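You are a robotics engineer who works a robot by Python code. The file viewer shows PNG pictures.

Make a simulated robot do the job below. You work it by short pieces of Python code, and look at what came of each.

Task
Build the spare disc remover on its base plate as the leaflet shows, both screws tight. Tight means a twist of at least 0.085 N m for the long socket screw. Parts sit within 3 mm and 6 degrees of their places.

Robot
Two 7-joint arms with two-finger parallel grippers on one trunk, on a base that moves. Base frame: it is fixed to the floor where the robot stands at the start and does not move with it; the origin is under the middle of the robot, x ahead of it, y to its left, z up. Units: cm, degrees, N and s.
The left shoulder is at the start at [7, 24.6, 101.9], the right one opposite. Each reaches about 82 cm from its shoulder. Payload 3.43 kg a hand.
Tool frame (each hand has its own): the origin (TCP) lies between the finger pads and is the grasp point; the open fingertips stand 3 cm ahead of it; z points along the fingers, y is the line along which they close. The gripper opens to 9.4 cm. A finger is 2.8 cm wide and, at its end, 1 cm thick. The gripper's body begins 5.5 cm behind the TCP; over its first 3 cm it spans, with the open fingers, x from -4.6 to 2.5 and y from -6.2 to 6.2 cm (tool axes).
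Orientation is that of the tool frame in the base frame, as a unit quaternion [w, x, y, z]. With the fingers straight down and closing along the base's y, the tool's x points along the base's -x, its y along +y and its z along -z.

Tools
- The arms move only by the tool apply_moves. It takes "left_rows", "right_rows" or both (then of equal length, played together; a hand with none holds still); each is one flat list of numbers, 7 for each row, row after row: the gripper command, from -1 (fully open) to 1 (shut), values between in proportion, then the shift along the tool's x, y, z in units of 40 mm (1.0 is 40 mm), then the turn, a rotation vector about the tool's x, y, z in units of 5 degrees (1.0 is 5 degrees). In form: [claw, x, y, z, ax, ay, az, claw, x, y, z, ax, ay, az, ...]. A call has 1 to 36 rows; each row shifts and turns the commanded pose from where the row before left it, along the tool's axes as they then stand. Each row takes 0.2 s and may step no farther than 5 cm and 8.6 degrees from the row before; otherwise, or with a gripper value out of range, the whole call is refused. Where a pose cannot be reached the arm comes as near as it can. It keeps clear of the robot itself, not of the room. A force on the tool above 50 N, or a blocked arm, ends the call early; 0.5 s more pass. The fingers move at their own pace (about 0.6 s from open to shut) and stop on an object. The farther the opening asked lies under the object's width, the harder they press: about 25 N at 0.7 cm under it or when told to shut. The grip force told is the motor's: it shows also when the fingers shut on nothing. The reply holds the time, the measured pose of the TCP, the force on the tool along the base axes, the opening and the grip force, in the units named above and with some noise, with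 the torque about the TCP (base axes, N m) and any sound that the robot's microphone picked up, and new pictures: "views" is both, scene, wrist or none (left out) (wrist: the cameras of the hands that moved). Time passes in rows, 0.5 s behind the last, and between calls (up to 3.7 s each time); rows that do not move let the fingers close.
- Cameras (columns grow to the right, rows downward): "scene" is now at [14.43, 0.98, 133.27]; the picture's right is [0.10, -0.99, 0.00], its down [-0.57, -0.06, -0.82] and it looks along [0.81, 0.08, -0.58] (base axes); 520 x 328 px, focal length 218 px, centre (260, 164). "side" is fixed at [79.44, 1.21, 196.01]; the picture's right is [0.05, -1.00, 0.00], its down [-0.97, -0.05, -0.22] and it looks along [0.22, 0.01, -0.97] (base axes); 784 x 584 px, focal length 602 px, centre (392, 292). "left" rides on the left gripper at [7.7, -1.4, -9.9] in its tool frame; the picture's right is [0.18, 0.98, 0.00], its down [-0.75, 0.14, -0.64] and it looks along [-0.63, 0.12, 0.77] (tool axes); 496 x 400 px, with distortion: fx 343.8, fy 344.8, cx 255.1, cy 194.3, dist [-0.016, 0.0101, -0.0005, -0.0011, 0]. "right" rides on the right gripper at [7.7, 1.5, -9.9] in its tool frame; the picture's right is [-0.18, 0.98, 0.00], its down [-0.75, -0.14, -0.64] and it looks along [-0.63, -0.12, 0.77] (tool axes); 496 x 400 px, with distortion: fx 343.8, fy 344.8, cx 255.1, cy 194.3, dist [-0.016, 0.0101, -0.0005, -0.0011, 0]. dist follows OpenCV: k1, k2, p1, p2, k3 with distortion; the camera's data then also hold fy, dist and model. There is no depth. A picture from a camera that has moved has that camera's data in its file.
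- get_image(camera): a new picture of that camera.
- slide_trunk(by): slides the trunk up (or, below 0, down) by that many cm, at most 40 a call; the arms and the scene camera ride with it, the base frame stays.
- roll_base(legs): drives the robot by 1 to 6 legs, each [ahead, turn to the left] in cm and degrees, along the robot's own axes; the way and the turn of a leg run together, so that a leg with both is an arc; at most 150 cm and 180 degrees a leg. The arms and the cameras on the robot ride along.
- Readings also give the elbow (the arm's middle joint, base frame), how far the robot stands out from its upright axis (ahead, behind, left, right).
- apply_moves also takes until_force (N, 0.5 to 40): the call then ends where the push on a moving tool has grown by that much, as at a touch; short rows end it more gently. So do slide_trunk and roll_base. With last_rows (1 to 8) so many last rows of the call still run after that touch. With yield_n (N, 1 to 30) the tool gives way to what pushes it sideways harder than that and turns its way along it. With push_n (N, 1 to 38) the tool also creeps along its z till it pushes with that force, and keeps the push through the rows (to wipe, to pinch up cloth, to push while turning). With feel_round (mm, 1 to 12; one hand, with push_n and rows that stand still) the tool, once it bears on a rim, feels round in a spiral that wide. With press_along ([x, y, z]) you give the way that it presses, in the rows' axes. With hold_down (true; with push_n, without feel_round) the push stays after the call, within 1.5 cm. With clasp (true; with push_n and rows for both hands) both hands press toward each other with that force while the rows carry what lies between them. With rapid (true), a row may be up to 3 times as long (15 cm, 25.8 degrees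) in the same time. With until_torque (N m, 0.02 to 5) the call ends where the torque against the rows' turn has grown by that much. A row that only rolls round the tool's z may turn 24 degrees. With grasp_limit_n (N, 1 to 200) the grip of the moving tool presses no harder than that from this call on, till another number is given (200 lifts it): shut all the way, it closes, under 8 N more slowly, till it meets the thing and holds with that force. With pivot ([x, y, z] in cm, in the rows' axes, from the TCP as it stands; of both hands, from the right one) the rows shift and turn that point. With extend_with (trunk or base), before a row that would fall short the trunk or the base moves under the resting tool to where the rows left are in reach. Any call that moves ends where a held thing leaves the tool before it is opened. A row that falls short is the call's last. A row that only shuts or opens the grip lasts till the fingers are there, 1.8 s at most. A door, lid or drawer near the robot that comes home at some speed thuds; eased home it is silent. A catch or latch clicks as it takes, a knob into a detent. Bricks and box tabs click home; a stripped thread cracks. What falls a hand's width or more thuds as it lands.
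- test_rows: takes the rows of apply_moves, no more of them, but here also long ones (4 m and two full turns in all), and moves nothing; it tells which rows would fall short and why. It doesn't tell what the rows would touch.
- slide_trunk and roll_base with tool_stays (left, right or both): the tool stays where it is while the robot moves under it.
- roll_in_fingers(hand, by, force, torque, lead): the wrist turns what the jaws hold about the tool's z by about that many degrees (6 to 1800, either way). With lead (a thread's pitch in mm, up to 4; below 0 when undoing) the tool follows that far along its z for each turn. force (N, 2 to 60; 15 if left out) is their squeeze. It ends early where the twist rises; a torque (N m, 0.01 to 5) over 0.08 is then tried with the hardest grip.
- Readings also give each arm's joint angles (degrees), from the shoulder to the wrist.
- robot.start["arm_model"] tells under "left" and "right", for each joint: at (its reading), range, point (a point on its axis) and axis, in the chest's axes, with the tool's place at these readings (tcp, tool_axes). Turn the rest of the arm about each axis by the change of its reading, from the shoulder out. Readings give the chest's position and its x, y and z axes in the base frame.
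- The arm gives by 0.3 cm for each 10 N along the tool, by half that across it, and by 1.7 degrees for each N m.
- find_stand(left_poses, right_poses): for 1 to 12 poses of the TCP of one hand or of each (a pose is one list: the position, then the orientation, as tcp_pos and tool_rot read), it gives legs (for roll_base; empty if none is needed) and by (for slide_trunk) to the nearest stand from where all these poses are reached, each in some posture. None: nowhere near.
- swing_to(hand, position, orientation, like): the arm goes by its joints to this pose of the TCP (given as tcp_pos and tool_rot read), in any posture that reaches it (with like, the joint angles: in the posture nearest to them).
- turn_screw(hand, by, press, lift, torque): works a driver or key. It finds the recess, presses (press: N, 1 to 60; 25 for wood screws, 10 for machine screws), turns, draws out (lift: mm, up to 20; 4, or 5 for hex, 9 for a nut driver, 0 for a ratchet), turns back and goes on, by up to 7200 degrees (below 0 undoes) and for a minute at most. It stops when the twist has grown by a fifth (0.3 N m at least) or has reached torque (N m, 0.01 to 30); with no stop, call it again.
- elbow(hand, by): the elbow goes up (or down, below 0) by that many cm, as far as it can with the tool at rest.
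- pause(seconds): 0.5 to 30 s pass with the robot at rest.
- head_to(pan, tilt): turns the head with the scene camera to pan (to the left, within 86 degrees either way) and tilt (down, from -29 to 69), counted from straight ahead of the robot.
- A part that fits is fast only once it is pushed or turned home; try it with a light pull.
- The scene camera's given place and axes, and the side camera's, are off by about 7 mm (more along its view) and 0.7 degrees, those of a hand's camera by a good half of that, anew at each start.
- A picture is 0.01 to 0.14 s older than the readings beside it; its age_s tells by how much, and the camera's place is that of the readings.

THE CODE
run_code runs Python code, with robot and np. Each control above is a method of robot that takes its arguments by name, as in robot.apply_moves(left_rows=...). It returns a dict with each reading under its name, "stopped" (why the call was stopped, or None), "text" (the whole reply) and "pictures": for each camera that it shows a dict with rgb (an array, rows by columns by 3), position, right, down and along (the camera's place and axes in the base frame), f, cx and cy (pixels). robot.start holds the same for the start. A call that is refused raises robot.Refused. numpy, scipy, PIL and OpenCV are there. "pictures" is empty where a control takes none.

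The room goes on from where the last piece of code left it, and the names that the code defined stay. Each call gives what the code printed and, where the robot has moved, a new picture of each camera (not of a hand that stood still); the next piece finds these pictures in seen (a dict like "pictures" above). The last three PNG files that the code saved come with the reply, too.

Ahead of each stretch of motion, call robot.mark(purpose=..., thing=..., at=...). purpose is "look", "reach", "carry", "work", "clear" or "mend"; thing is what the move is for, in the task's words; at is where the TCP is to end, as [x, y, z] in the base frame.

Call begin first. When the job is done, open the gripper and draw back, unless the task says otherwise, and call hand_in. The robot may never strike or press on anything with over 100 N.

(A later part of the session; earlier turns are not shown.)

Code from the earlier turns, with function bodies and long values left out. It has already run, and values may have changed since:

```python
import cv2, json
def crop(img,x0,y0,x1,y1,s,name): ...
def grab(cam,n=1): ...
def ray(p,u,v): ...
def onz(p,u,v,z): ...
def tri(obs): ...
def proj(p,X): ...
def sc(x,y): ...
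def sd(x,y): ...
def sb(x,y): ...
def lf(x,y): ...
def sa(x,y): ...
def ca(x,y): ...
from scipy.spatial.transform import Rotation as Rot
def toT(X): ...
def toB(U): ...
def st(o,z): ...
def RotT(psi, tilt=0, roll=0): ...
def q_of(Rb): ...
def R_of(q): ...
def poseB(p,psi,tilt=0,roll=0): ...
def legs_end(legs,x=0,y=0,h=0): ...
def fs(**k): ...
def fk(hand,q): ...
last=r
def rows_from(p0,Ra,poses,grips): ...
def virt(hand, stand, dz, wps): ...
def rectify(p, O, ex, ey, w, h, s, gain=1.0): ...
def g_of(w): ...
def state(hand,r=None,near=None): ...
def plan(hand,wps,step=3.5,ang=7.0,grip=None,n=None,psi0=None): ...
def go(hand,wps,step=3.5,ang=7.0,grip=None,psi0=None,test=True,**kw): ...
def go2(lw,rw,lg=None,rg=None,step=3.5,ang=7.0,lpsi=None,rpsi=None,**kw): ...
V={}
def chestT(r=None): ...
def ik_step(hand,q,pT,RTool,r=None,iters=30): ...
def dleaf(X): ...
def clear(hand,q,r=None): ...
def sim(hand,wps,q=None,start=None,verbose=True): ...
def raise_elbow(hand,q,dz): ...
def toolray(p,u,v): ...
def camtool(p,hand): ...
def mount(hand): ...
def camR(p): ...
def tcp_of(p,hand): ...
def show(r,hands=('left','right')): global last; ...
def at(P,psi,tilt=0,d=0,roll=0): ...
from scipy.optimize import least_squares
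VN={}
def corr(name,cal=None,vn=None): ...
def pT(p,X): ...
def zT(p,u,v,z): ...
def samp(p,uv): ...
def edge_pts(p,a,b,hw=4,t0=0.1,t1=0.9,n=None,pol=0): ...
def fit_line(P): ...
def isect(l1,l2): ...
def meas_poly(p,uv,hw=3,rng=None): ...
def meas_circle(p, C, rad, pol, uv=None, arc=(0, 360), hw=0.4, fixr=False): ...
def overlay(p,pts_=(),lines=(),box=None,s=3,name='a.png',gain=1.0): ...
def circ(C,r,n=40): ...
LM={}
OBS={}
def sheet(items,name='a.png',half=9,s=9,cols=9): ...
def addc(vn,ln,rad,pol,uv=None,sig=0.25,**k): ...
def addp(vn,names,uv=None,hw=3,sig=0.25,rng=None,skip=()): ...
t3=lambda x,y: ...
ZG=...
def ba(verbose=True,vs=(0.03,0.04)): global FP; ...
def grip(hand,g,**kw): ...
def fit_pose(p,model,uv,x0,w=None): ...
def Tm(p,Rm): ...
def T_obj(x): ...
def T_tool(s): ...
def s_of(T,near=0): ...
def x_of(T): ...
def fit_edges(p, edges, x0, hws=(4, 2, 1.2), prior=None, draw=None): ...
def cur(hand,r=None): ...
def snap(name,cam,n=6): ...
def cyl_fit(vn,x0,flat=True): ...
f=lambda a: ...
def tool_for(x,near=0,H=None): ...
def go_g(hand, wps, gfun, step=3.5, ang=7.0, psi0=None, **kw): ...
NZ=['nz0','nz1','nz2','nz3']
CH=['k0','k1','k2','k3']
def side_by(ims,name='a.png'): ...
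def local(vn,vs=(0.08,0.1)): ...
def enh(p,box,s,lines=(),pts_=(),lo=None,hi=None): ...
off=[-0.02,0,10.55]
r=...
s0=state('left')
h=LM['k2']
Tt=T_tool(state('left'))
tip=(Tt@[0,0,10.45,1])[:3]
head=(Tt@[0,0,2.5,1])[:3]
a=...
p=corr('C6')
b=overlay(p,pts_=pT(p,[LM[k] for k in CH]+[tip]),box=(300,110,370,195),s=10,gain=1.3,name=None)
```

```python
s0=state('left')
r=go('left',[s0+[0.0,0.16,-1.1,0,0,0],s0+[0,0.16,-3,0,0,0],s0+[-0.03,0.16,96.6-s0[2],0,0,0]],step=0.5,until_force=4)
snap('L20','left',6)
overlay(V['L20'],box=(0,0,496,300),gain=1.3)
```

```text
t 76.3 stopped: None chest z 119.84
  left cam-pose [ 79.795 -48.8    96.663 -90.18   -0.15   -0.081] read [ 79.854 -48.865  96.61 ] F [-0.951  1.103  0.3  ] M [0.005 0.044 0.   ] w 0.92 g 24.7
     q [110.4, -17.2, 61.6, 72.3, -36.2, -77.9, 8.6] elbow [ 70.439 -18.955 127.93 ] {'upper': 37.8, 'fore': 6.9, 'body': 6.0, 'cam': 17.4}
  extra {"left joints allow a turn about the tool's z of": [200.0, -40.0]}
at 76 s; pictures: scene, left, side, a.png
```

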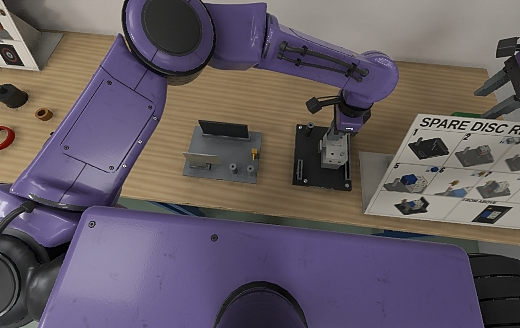

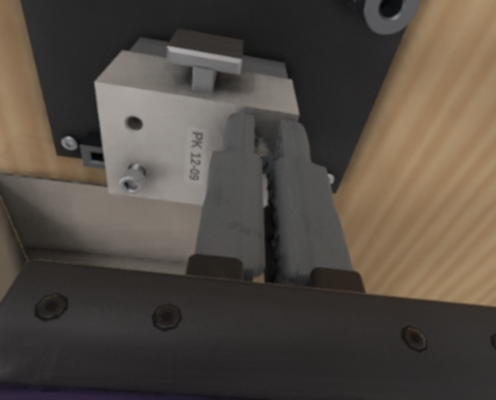

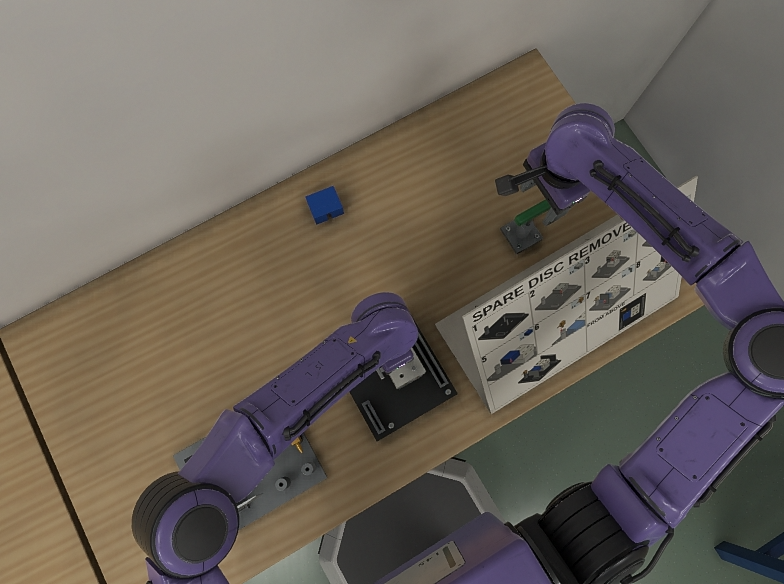

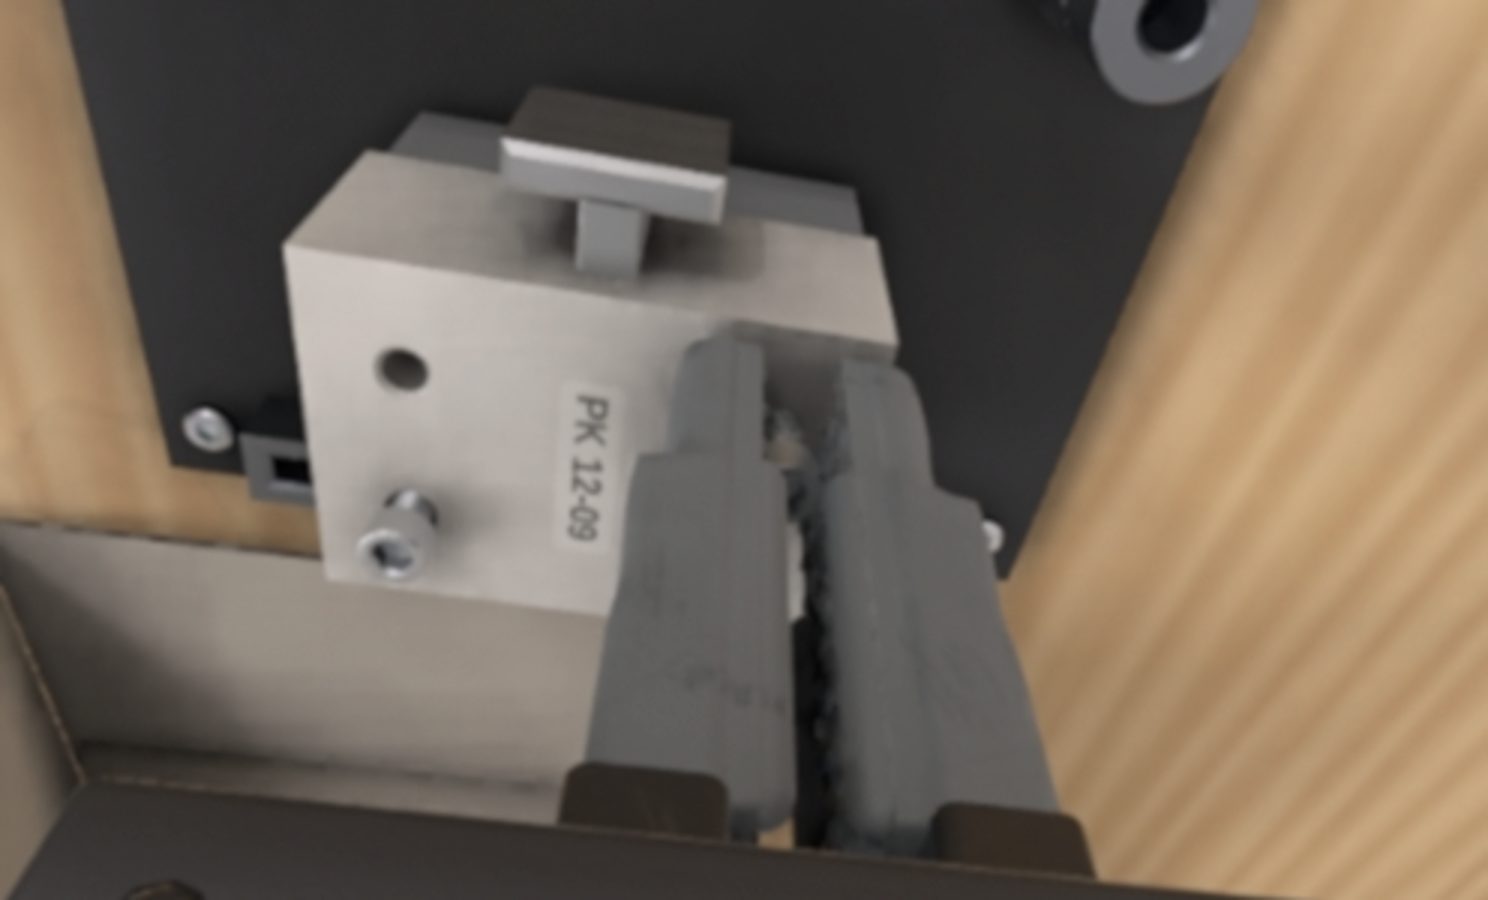

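```python
robot.mark(purpose="clear",thing="second long socket screw",at=list(toB([74.6,-23,100])))
grip('left',g_of(3.2))
snap('L21','left',10)
s0=state('left')
go('left',[s0+[0,0.1,2.6,0,0,0],(78,-40,100.5,-68),(74.6,-23,100,0)],step=3)
snap('L22','left',10);snap('S5','side',12);snap('C7','scene',12);snap('R11','right',10)
overlay(V['L21'],box=(80,60,340,220),s=5,gain=1.3)
overlay(V['L22'],box=(0,0,496,300),gain=1.3,name='b.png')
```

```text
t 76.8 stopped: None chest z 119.84
  left cam-pose [ 79.724 -48.795  96.679 -90.106  -0.133  -0.122] read [ 79.765 -48.854  96.7  ] F [-0.251  0.165 -0.3  ] M [0.019 0.011 0.03 ] w 3.17 g 0.1
     q [110.5, -17.0, 61.6, 72.5, -36.2, -77.8, 8.6] elbow [ 70.092 -19.301 128.04 ] {'upper': 37.9, 'fore': 7.1, 'body': 6.1, 'cam': 17.5}
  extra {'left_mean force': [-0.4, -0.12, -0.04], 'right_mean force': [0.08, 0.1, -0.11], "left joints allow a turn about the tool's z of": [200.0, -40.0]}
t 80.5 stopped: None chest z 119.95
  left cam-pose [ 74.512 -22.955  99.812   0.132   0.242  -0.427] read [ 74.441 -23.044  99.86 ] F [ 0.998  0.062 -0.3  ] M [0.005 0.008 0.02 ] w 3.17 g 0.1
     q [148.0, 12.9, 34.5, 127.1, -32.6, -46.4, 74.0] elbow [ 61.398  -3.193 143.45 ] {'upper': 54.1, 'fore': 32.4, 'body': 29.9, 'cam': 33.6}
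  extra {"left joints allow a turn about the tool's z of": [320.0, -150.0]}
at 81 s; pictures: scene, left, side, a.png, b.png
```

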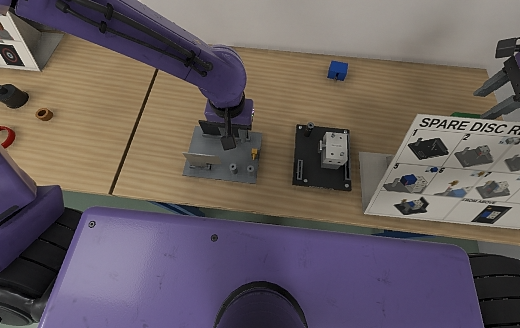

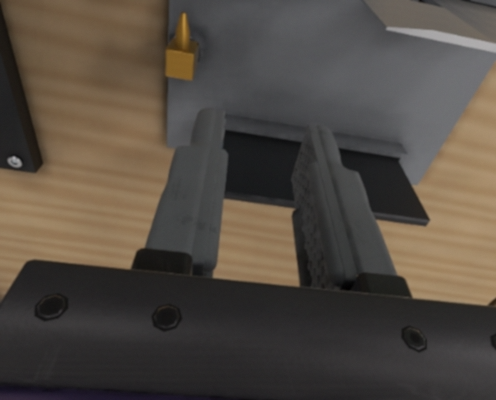

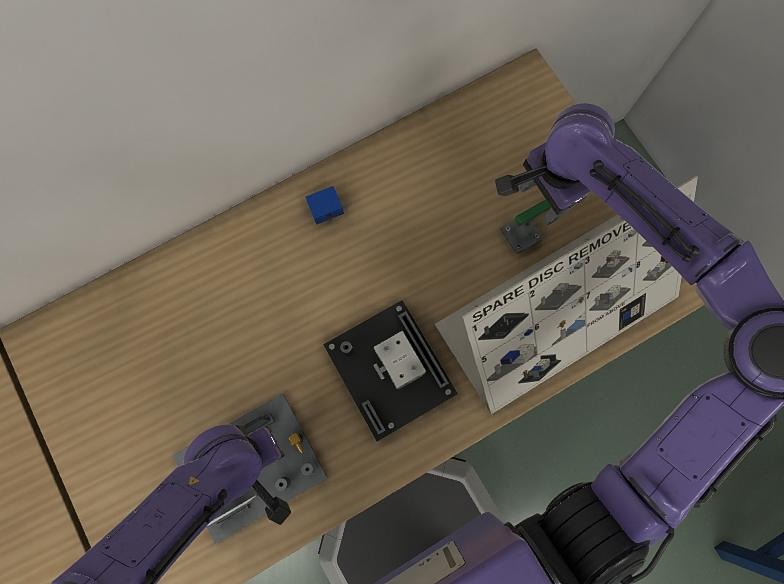

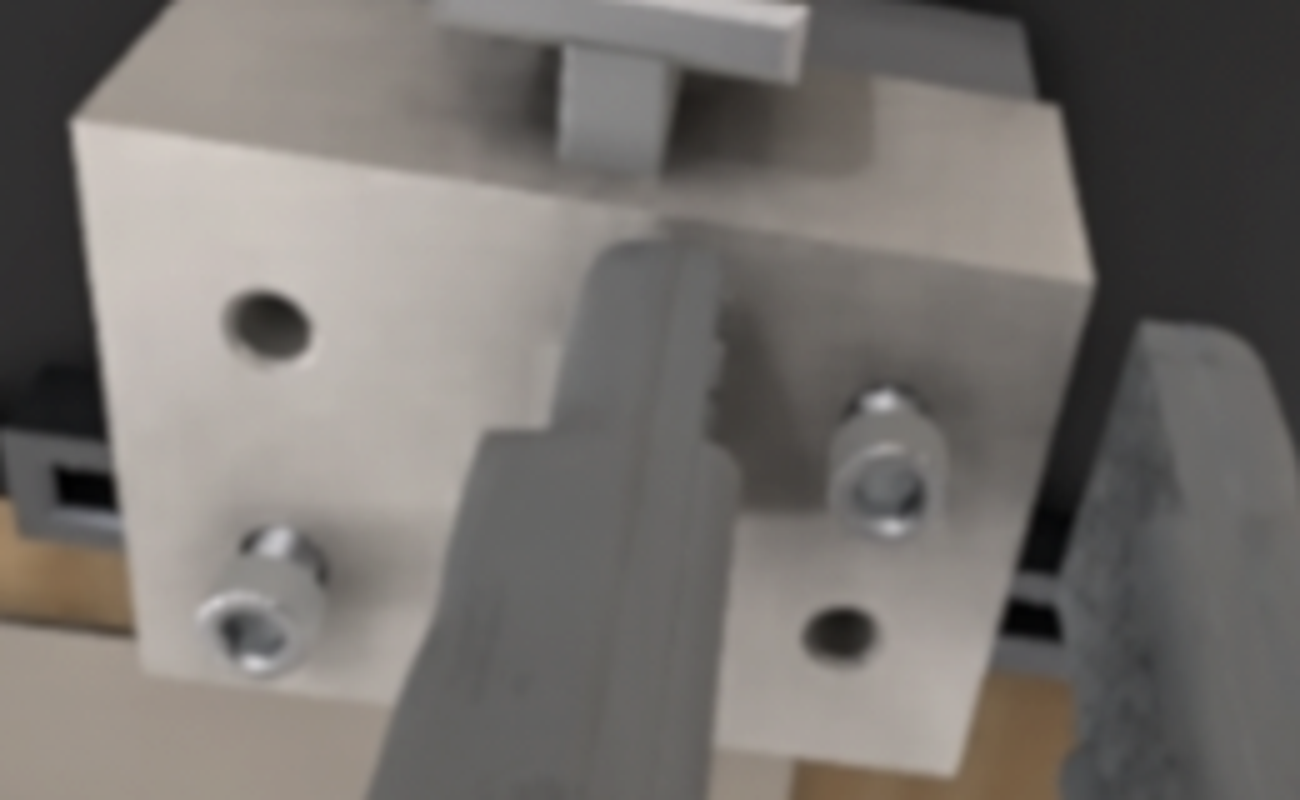

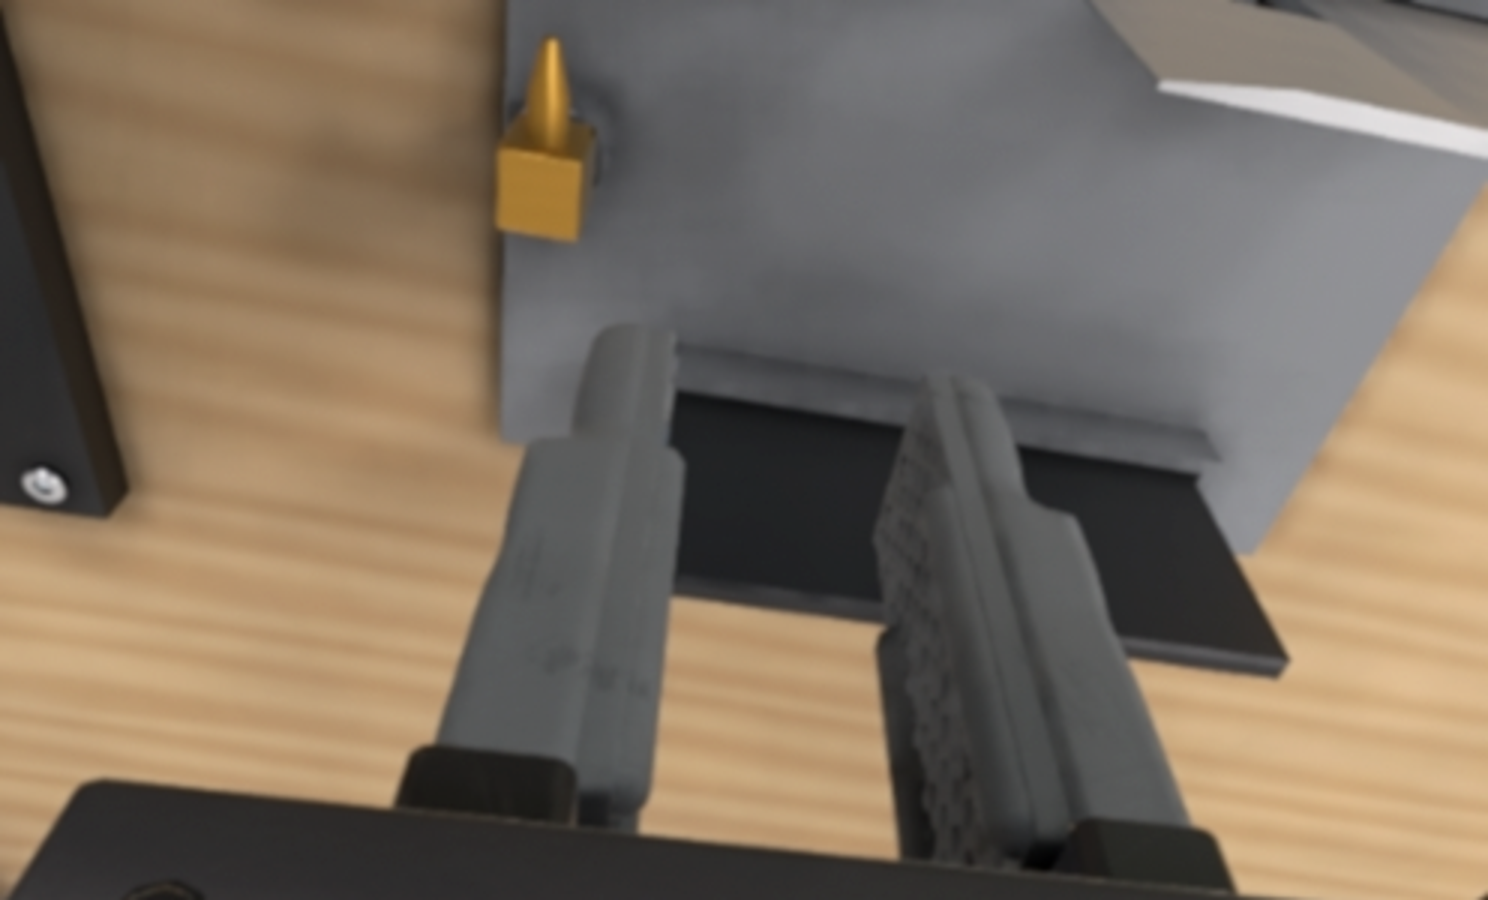

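```python
addp('L22',NZ,[t3(582,161),t3(577,241),t3(497,230),t3(499,148)],hw=1.5,sig=.5)
addc('L22','bBL',.48,-1,t3(44,485),hw=.25,sig=.4);OBS[('L22','pBL')]=(*t3(108,518),.7);OBS[('L22','rBL')]=(*t3(1251,555),.7);OBS[('L22','rBR')]=(*t3(500,440),.7)
t5=lambda x,y:(80+x/5-.5,60+y/5-.5)
for n,q in [('cq1',(72,120)),('cq2',(1097,283)),('cq3',(954,778)),('cq0',(141,671)),('k1',(269,328)),('k3',(840,636)),('hdN',(252,633)),('hdF',(887,490))]: OBS[('L21',n)]=(*t5(*q),.5)
LM['hdN']=np.array([74.45,-51.27,94.55]);LM['hdF']=np.array([79.67,-48.87,94.55]);ZG.append(['hdN','hdF'])
addc('S5','hdN',.5,1,hw=.25,sig=.4);addc('S5','hdF',.5,1,hw=.25,sig=.4)
ba(['hdN','hdF','k0','k2','post','kb0','kb1','kb2','kb3']+NZ,vs=(0.07,0.08))
def green_pts(vn,box):
    x0,y0,x1,y1=box;f=cv2.resize(V[vn]['f32'][y0:y1,x0:x1].astype(np.float32),None,fx=4,fy=4,interpolation=cv2.INTER_LINEAR)
    m=((f[...,1]-f[...,0])>0.14*f[...,1]).astype(np.uint8);n,lab,stt,_=cv2.connectedComponentsWithStats(m);k=1+stt[1:,4].argmax()
    ys,xs=np.nonzero(lab==k);return np.stack([x0+(xs+.5)/4-.5,y0+(ys+.5)/4-.5],1)
an=np.linspace(0,2*np.pi,72,endpoint=False);DIRS=np.stack([np.cos(an),np.sin(an)],1)
SUP={vn:(green_pts(vn,b)@DIRS.T).max(0) for vn,b in [('R11',(215,20,295,190)),('R3',(5,108,78,140)),('S0',(510,190,565,230))]}
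sg=np.array([[a,b,c] for a in(-1,1) for b in(-1,1) for c in(-1,1)])
def hres(x,SUP=SUP):
    Cn=x[:3]+(sg*(x[5:8]-x[8]))@Rot.from_euler('ZY',x[3:5],degrees=True).as_matrix().T;R=[]
    sph=np.array([[np.cos(a)*np.cos(b),np.sin(a)*np.cos(b),np.sin(b)] for a in an[::3] for b in np.linspace(-1.5,1.5,13)])*x[8]
    X=(Cn[:,None]+sph).reshape(-1,3)
    for vn,s in SUP.items(): R.append((pT(corr(vn),X)@DIRS.T).max(0)-s)
    return np.concatenate(R)
VN['R11']=VN['R10']
o=least_squares(hres,[87.05,-83.1,97.7,-90,0,4.5,.9,.9,.4],loss='soft_l1',f_scale=.5);print(o.x,np.sqrt((o.fun**2).mean()));KH=o.x.copy()
```

```text
L22 bBL [ 85.975 -40.877  86.751] 0.528
S5 hdN [ 74.476 -51.272  94.55 ] 0.307
S5 hdF [ 79.714 -48.954  94.55 ] 0.395
S0 rms 0.19 vn None []
R5 rms 0.14 vn [-0.032  0.054  0.007 -0.026  0.041 -0.03 ] []
R3 rms 0.12 vn [-0.132 -0.057 -0.114 -0.041  0.151 -0.025] []
R2 rms 0.09 vn [-0.115 -0.041 -0.026  0.008  0.019 -0.109] []
R4 rms 0.16 vn [ 0.032  0.006  0.027  0.033  0.052 -0.006] []
L1 rms 0.07 vn [ 0.018  0.044  0.105 -0.034 -0.023  0.038] []
L2 rms 0.42 vn [-0.013 -0.004  0.19  -0.042  0.111 -0.091] [('cy2', [-0.1, 1.4])]
L0 rms 0.27 vn [-0.076 -0.003 -0.043  0.006 -0.037 -0.022] []
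R6 rms 0.09 vn [-0.053 -0.033 -0.001  0.002 -0.04  -0.011] []
R8 rms 0.09 vn [ 0.076  0.032  0.005 -0.045 -0.039  0.057] []
L4 rms 0.31 vn [ 0.042 -0.011 -0.016  0.013 -0.008  0.064] []
R10 rms 0.10 vn [-0.026  0.001  0.001 -0.    -0.019 -0.003] []
R9 rms 0.20 vn [ 0.015 -0.138  0.015  0.033 -0.019 -0.018] []
L5 rms 0.37 vn [-0.043  0.013  0.021  0.009 -0.005 -0.028] []
S1 rms 0.19 vn None []
L7 rms 0.17 vn [ 0.009  0.054  0.008 -0.021  0.002  0.012] []
L8 rms 0.35 vn [ 0.018 -0.009 -0.034 -0.009  0.015 -0.023] []
L11 rms 0.36 vn [-0.01  -0.032 -0.011 -0.018  0.008 -0.032] []
S2 rms 0.23 vn None []
L10 rms 0.34 vn [-0.011  0.039  0.013 -0.008  0.009 -0.017] []
L14 rms 0.18 vn [ 0.02  -0.003  0.001  0.007  0.024  0.027] []
L19 rms 0.18 vn [ 0.053  0.103  0.009 -0.046  0.012 -0.007] []
L22 rms 0.35 vn [ 0.007 -0.006 -0.     0.014 -0.009  0.017] []
L21 rms 0.18 vn [ 0.064 -0.066 -0.015  0.017  0.007  0.04 ] []
S5 rms 0.34 vn None []
left [-0.21  -0.26   0.279 -0.425 -0.114  0.432] +- [0.035 0.071 0.081 0.121 0.097 0.086]
right [ 0.195 -0.176  0.181 -0.421 -0.06  -0.313] +- [0.036 0.07  0.08  0.115 0.112 0.091]
side [ 0.178 -0.029 -0.035  0.235 -0.043 -0.214] +- [0.273 0.281 0.137 0.146 0.142 0.061]
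scene [-0. -0.  0.  0. -0. -0.] +- [0.6 0.6 0.9 0.6 0.6 0.6]
finger [1.355 0.124 2.94 ]
hdF [ 79.651 -48.872  94.402] [0.041 0.063 0.138]
hdN [ 74.419 -51.305  94.404] [0.042 0.075 0.138]
k0 [ 74.426 -51.236  93.385] [0.035 0.044 0.118]
k2 [ 79.639 -48.854  93.385] [0.036 0.039 0.118]
kb0 [ 89.017 -81.039  86.419] [0.053 0.074 0.123]
kb1 [ 85.031 -85.043  86.42 ] [0.074 0.097 0.124]
kb2 [ 85.004 -81.036  86.42 ] [0.054 0.074 0.124]
kb3 [ 88.991 -85.031  86.42 ] [0.061 0.086 0.124]
nz0 [ 73.81  -26.873  89.533] [0.043 0.04  0.127]
nz1 [ 75.385 -26.87   89.534] [0.047 0.04  0.127]
nz2 [ 75.393 -28.445  89.534] [0.047 0.043 0.127]
nz3 [ 73.815 -28.422  89.534] [0.043 0.043 0.127]
post [ 83.657 -43.06   92.003] [0.046 0.035 0.11 ]
[ 87.018 -83.009  98.185 -89.719  -2.068   4.164   0.874   0.859   0.59 ] 0.355786033552611
at 81 s; pictures: none, as the robot has not moved
```

```python
KS=np.mean([LM[k] for k in('kb0','kb1','kb2','kb3')],0);print(KS)
ln=[[KS[0],KS[1],z] for z in (91.1,97)]
side_by([enh(corr('R5'),(0,220,60,310),9,[pT(corr('R5'),ln)]),enh(corr('R3'),(30,85,80,130),18,[pT(corr('R3'),ln)])])
robot.mark(purpose="reach",thing="T-handle hex key",at=list(toB([KS[0],KS[1],97.9])))
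go('right',[(KS[0],KS[1],101.5,-89.8),(KS[0],KS[1],97.9,-89.8)],step=2,grip=g_of(4.5))
snap('R12','right',6)
p=corr('R12');overlay(p,lines=[pT(p,circ(LM[k],.44)) for k in('kb0','kb1','kb2','kb3')]+[pT(p,circ([KS[0],KS[1],91.1],1.15))],box=(0,0,496,300),name='b.png')
```

```text
[ 87.011 -83.037  86.42 ]
t 82.1 stopped: None chest z 119.92
  right cam-pose [ 87.029 -82.985  97.928 -89.858   0.082  -0.069] read [ 87.04  -83.042  97.8  ] F [ 0.609  0.198 -0.7  ] M [-0.005 -0.008  0.01 ] w 4.5 g 0.1
     q [141.3, 66.3, 18.0, 87.9, -46.2, -81.6, 119.5] elbow [ 55.22  -83.652 127.94 ] {'upper': 20.4, 'fore': 3.7, 'body': 5.4, 'cam': 10.5}
  extra {"right joints allow a turn about the tool's z of": [120.0, -300.0]}
at 82 s; pictures: scene, right, side, a.png, b.png
```

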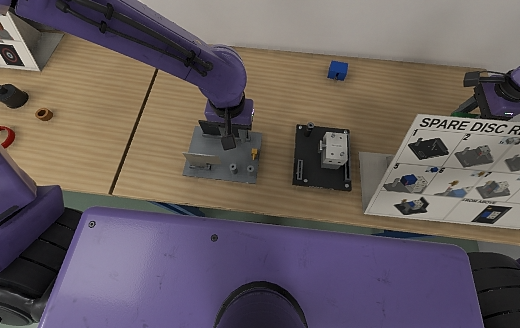

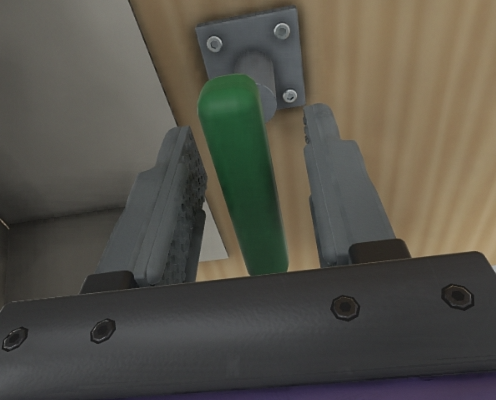

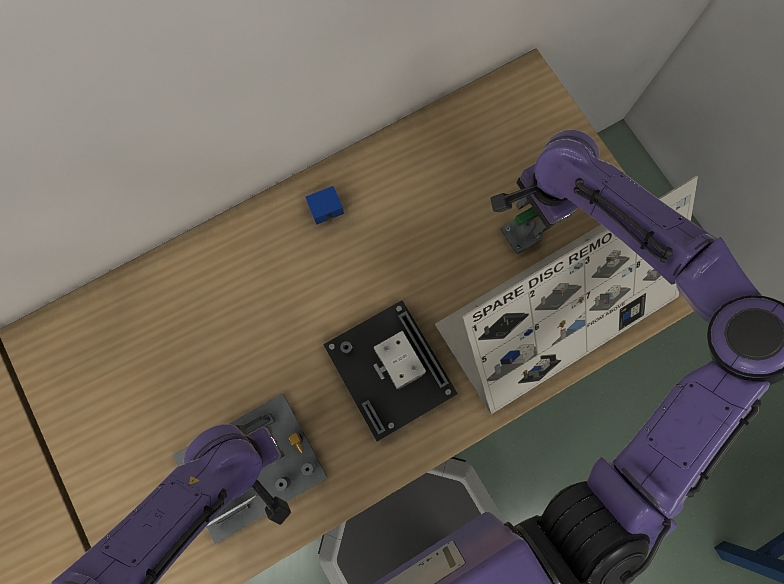

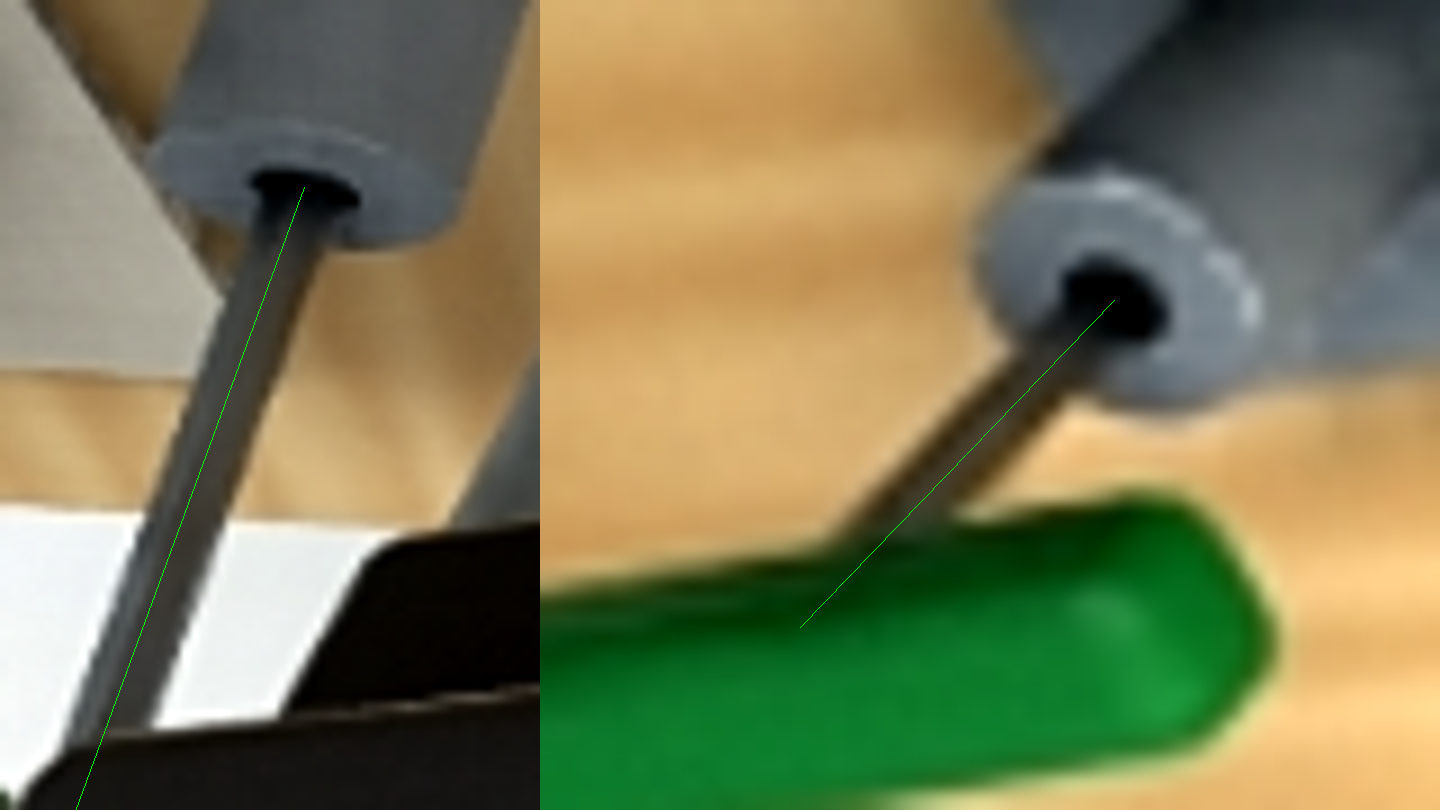

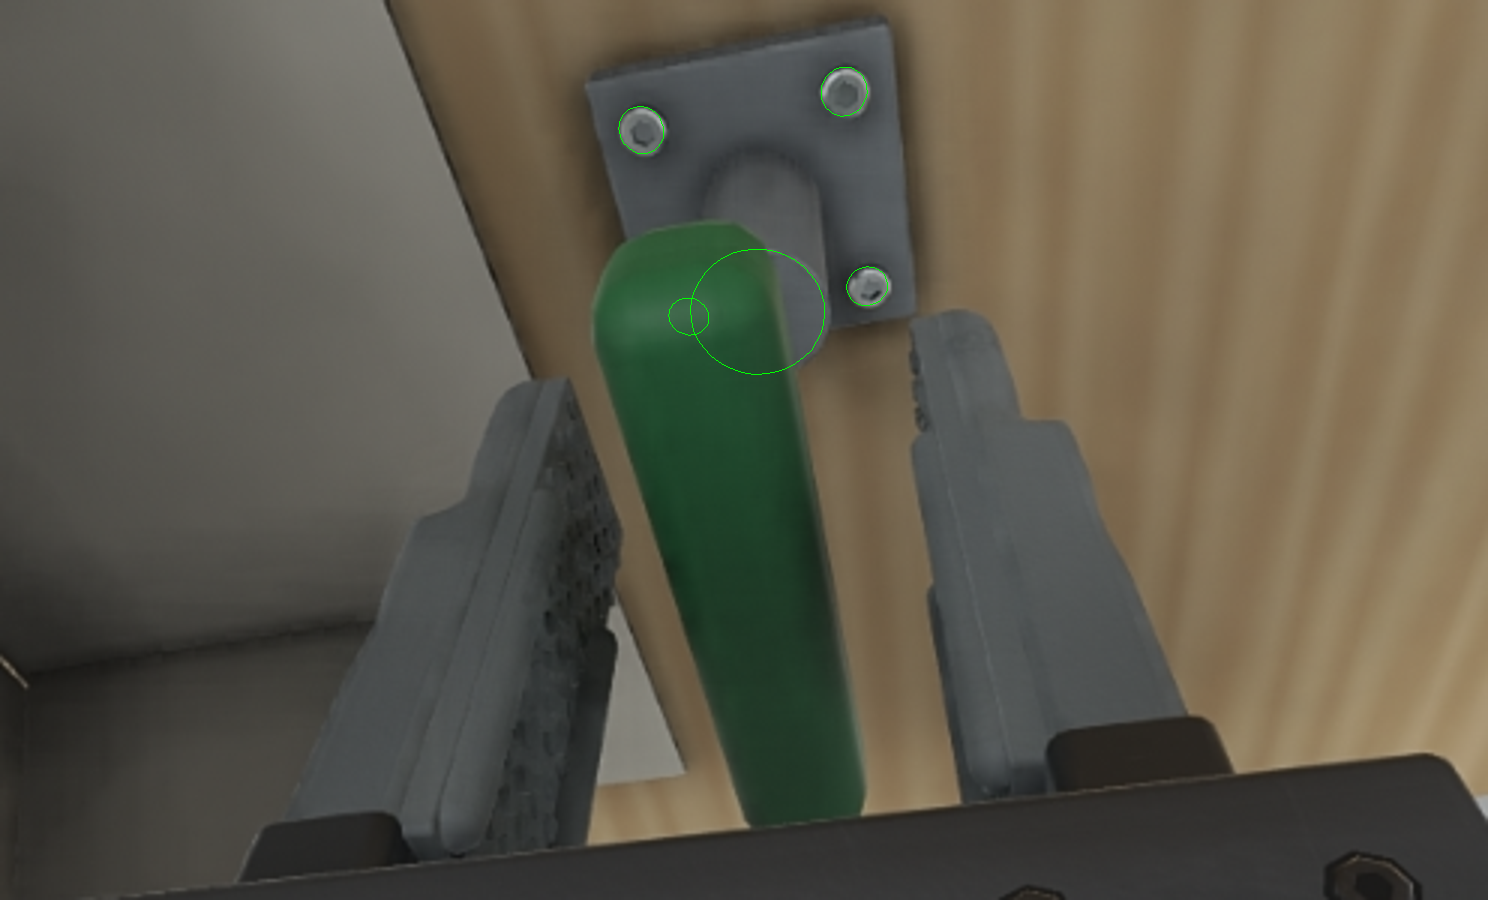

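```python
grip('right',1.0)
snap('R13','right',6)
s0=state('right');KG=s0.copy();h=LM['hdF']
robot.mark(purpose="carry",thing="T-handle hex key",at=list(toB([h[0],h[1],107.3])))
path=[s0+[0,0,3,0,0,0],s0+[0,0,7,0,0,0],(87.5,-74,109,-70),(86,-57,110,-10),(h[0],h[1],108.6,30)]
sim('right',path)
go('right',path,step=2.3)
snap('R14','right',16);snap('C8','scene',24);snap('S6','side',8)
Tt=T_tool(state('right'));tip=(Tt@[0,0,12.1,1])[:3]
p=corr('R14')
a=overlay(p,lines=[pT(p,circ(LM[k],.5)) for k in ('hdN','hdF')]+[pT(p,circ(tip,.27))],box=(190,0,330,130),s=6,gain=1.2,name=None)
p=corr('C8')
b=overlay(p,pts_=pT(p,[LM[k] for k in ('hdN','hdF','k1','k3')]+[tip]),box=(300,90,380,175),s=10,gain=1.3,name=None)
side_by([a,b])
```

```text
t 82.7 stopped: None chest z 119.92
  right cam-pose [ 87.04  -82.952  97.843 -89.907   0.107   0.023] read [ 87.014 -82.989  97.78 ] F [0.826 0.893 0.5  ] M [-0.039  0.014  0.02 ] w 2.19 g 25.0
     q [141.4, 66.3, 18.0, 88.0, -46.3, -81.5, 119.6] elbow [ 55.22  -83.652 127.94 ] {'upper': 20.5, 'fore': 3.7, 'body': 5.4, 'cam': 10.5}
  extra {'left_mean force': [0.25, 0.14, 0.13], 'right_mean force': [0.0, -0.24, 0.24], "right joints allow a turn about the tool's z of": [120.0, -300.0]}
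[ 87.04  -82.952 100.843 -89.907   0.107   0.023] q [146.  66.  17.  88. -44. -87. 121.] elbow [ 54.6 -83.7 128.7] {'upper': 21.5, 'fore': 6.0, 'body': 4.2, 'cam': 10.2} min 4.2 err 0.0000
[ 87.04  -82.952 104.843 -89.907   0.107   0.023] q [151.  65.  17.  88. -40. -93. 123.] elbow [ 54.  -83.5 129.9] {'upper': 22.7, 'fore': 9.2, 'body': 4.3, 'cam': 10.8} min 4.2 err 0.0000
(87.5, -74, 109, -70) q [152.  59.  24.  96. -35. -96. 117.] elbow [ 55.2 -81.8 132.5] {'upper': 23.5, 'fore': 13.1, 'body': 5.0, 'cam': 10.5} min 4.1 err 0.0000
(86, -57, 110, -10) q [140.  49.  45. 107. -34. -94.  82.] elbow [ 60.2 -77.8 134.4] {'upper': 21.5, 'fore': 14.3, 'body': 7.1, 'cam': 8.6} min 4.9 err 0.0000
(np.float64(79.65094381992769), np.float64(-48.87171546074436), 108.6, 30) q [135.  46.  55. 120. -37. -92.  59.] elbow [ 61.9 -76.7 134. ] {'upper': 20.3, 'fore': 13.2, 'body': 6.2, 'cam': 9.9} min 5.7 err 0.0000
t 87.8 stopped: None chest z 119.9
  right cam-pose [ 79.622 -48.928 108.689  30.026  -0.013  -0.108] read [ 79.541 -48.922 108.71 ] F [-0.664 -0.282 -0.3  ] M [ 0.017 -0.011  0.01 ] w 2.19 g 24.6
     q [135.0, 46.5, 55.2, 120.3, -36.7, -91.5, 59.2] elbow [ 61.975 -76.483 134.25 ] {'upper': 20.4, 'fore': 13.2, 'body': 6.1, 'cam': 9.8}
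  extra {"right joints allow a turn about the tool's z of": [180.0, -280.0]}
at 88 s; pictures: scene, right, side, a.png
```

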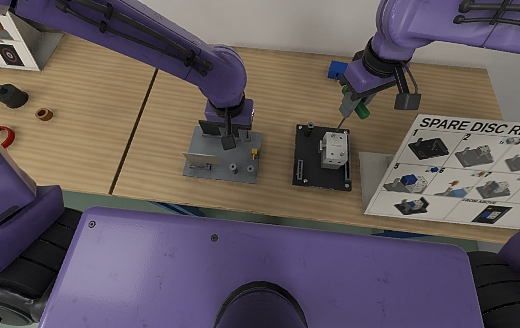

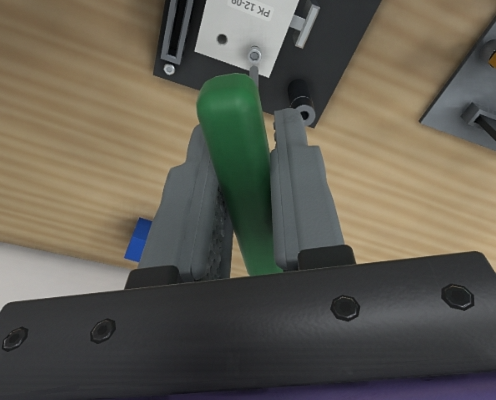

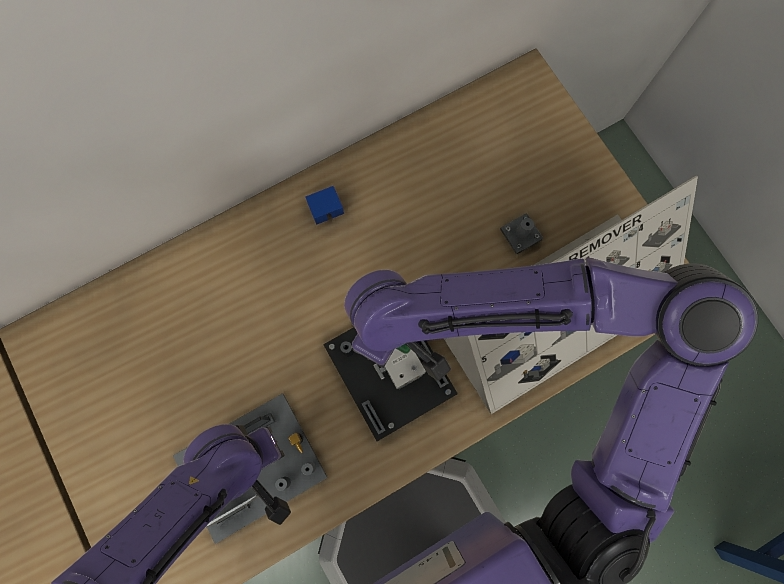

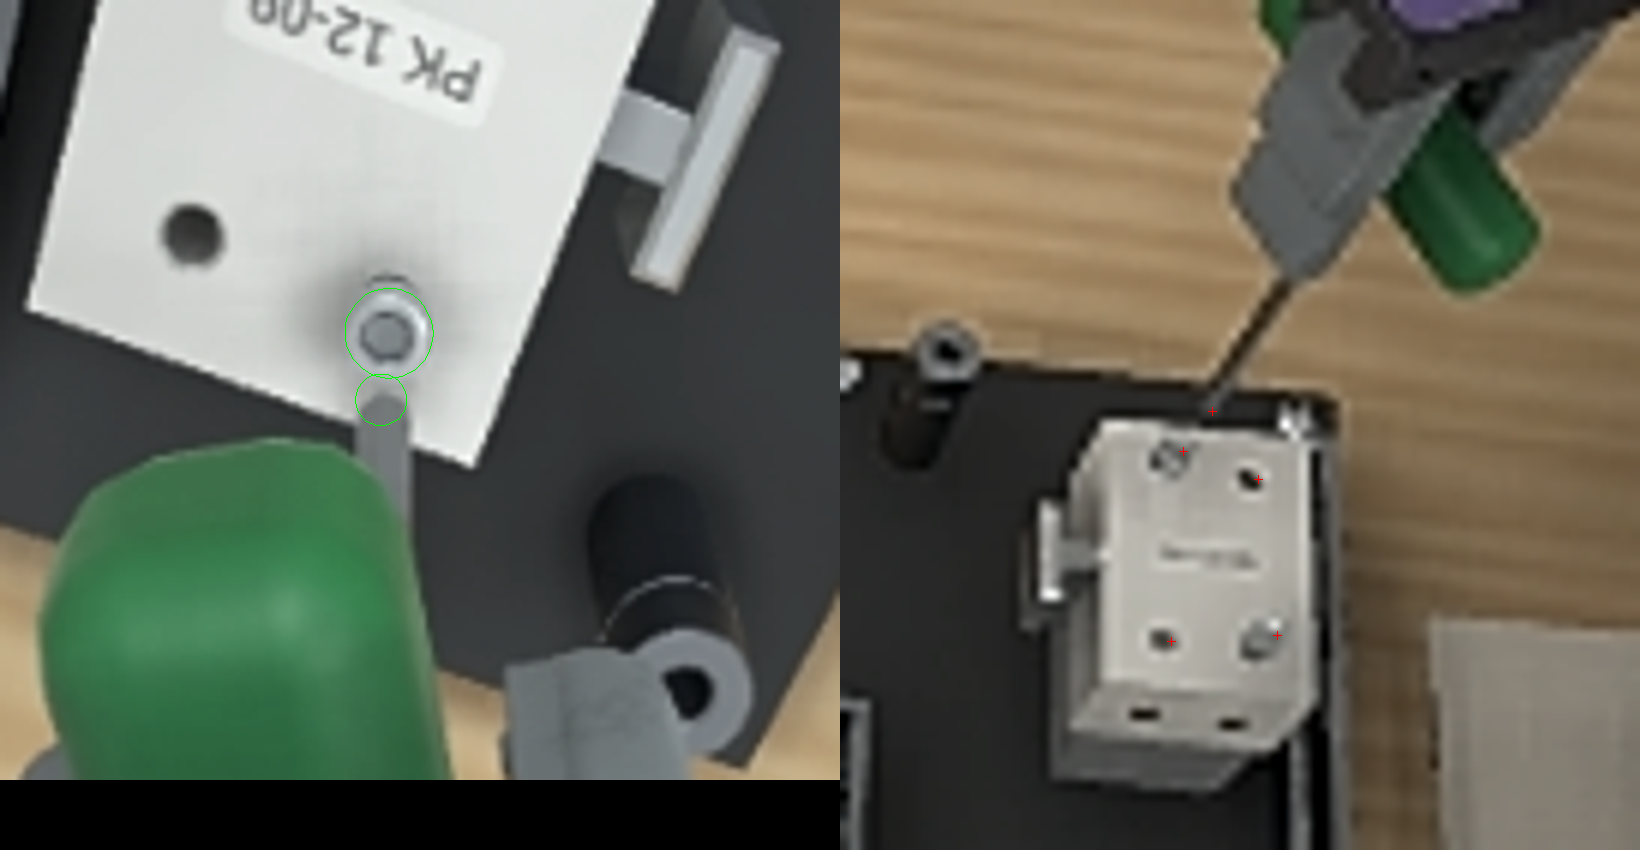

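```python
KT=np.array([-0.06,0.02,11.7])
t6=lambda x,y:(190+x/6-.5,y/6-.5)
for n,q in [('cq2',(473,470)),('cq3',(24,308)),('k3',(192,235)),('pBL',(746,770))]: OBS[('R14',n)]=(*t6(*q),.4)
local('R14');print(zT(corr('R14'),*t6(386,335),94.45))
FLG=[zT(corr('R14'),*t6(*q),92.75) for q in [(631,276),(676,294),(780,45),(732,27)]];print(FLG)
robot.mark(purpose="work",thing="far long socket screw",at=list(toB([h[0],h[1],105.3])))
go('right',[at((h[0],h[1],95.1),30,0,KT)],step=0.8)
snap('R15','right',16)
Tt=T_tool(state('right'));tip=(Tt@[*KT,1])[:3];print(tip,h)
p=corr('R15')
overlay(p,lines=[pT(p,circ(LM[k],.5)) for k in ('hdN','hdF')]+[pT(p,circ(tip,.27))],box=(210,30,300,100),s=12,gain=1.2)
```

```text
local R14 [ 0.014 -0.034 -0.04   0.004  0.009  0.026] rms 0.38248326101638874
[ 79.605 -48.901  94.45 ]
[array([ 78.504, -46.205,  92.75 ]), array([ 78.511, -45.613,  92.75 ]), array([ 75.668, -45.639,  92.75 ]), array([ 75.687, -46.221,  92.75 ])]
t 89.1 stopped: None chest z 119.9
  right cam-pose [ 79.659 -48.924 106.826  29.934   0.13    0.248] read [ 79.685 -48.993 106.85 ] F [ 1.364 -0.656 -0.9  ] M [ 0.003 -0.014  0.05 ] w 2.19 g 24.9
     q [133.2, 46.6, 54.2, 121.1, -40.0, -88.5, 58.7] elbow [ 62.086 -76.533 133.63 ] {'upper': 19.7, 'fore': 11.6, 'body': 5.6, 'cam': 8.7}
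  extra {"right joints allow a turn about the tool's z of": [190.0, -280.0]}
[ 79.698 -48.82   95.126] [ 79.651 -48.872  94.402]
at 89 s; pictures: scene, right, side, a.png
```

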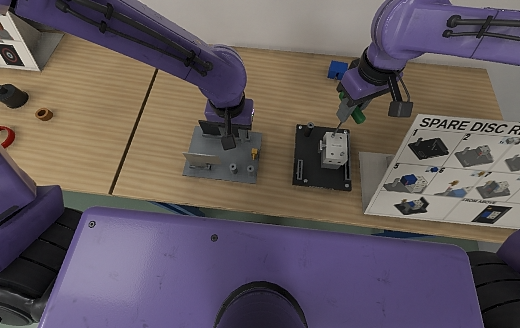

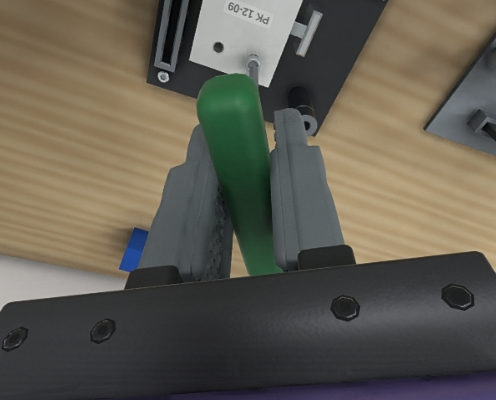

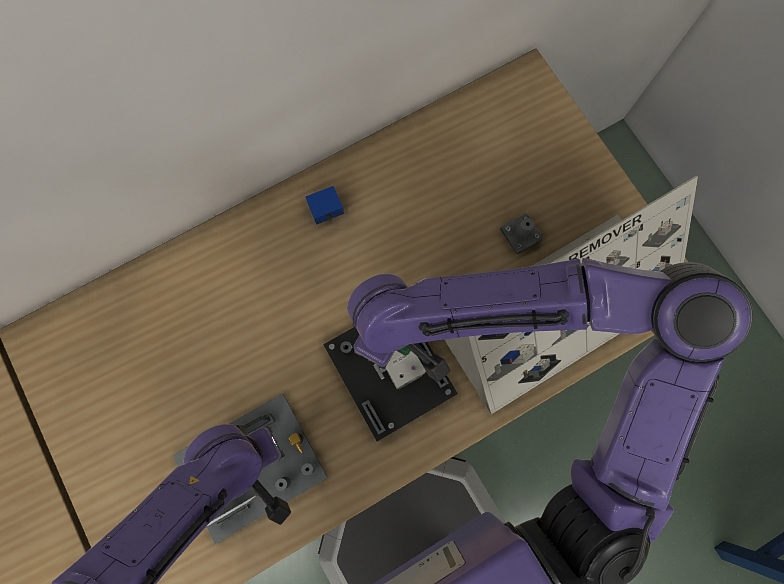

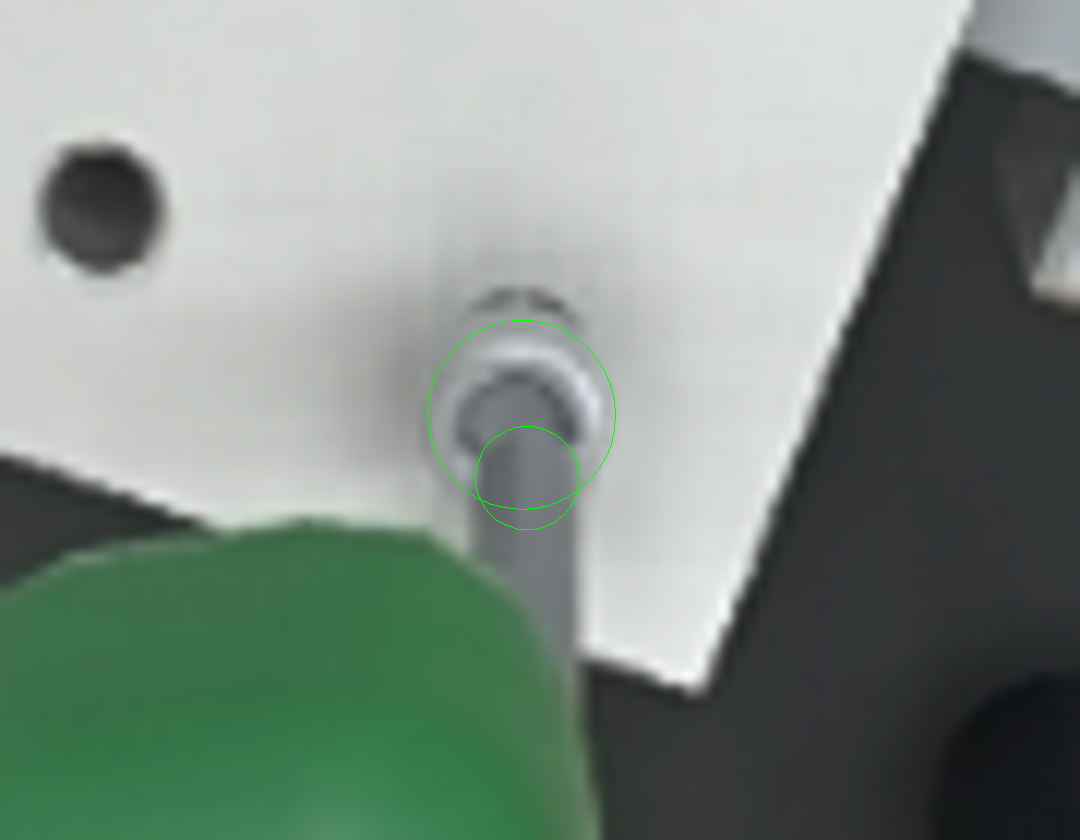

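```python
r=robot.turn_screw(hand='right',by=3600,press=10,lift=5,torque=0.15);show(r,('right',));print(r['text'])
snap('R16','right',10)
Tt=T_tool(state('right'));tip=(Tt@[*KT,1])[:3];print(tip,h)
overlay(V['R16'],box=(0,0,496,300),gain=1.1)
```

```text
t 151.6 stopped: None chest z 119.99
  right cam-pose [ 79.798 -48.884 106.624 -22.486  -1.14    0.065] read [ 79.712 -48.879 106.6  ] F [-0.389  0.136 -0.8  ] M [ 0.025 -0.016 -0.05 ] w 2.19 g 25.0
     q [158.4, 18.0, 23.6, 120.1, -15.0, -59.6, 77.3] elbow [ 57.729 -65.224 144.9  ] {'upper': 25.2, 'fore': 12.8, 'body': 4.5, 'cam': 14.7}
  extra {'turned': 673.0}
time_s: 151.6
left_tcp_pos: [74.87, 21.62, 99.87]
left_tool_rot: [0.003, -0.287, 0.958, -0.003]
left_force: [-0.2, -0.5, 0.2]
left_torque: [0.0, 0.02, -0.03]
left_gripper_width: 3.17
left_grip_force: 0.0
left_joint angles: [147.9, 12.8, 34.5, 127.0, -32.6, -46.5, 73.9]
left_elbow: [53.39, 31.16, 142.94]
right_tcp_pos: [93.46, 2.91, 106.6]
right_tool_rot: [-0.01, -0.094, 0.995, 0.0]
right_force: [-0.4, -0.1, -0.8]
right_torque: [0.03, 0.0, -0.05]
right_gripper_width: 2.19
right_grip_force: 25.0
right_joint angles: [158.4, 18.0, 23.6, 120.1, -15.0, -59.6, 77.3]
right_elbow: [84.06, -22.82, 144.9]
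trunk travel left (down, up): [-78.1, 5.9]
robot x, y, heading: [49.28, -6.7, 34.1]
stands out: [48.2, 27.2, 36.5, 39.3]
chest position: [49.72, -6.93, 119.99]
chest axes: [[0.8293, 0.5588, -0.0001], [-0.5588, 0.8293, 0.0001], [0.0001, 0.0, 1.0]]
head pan, tilt: [6.0, 68.7]
turned: 673.0
[ 79.651 -48.787  94.925] [ 79.651 -48.872  94.402]
at 152 s; pictures: scene, right, side, a.png
```

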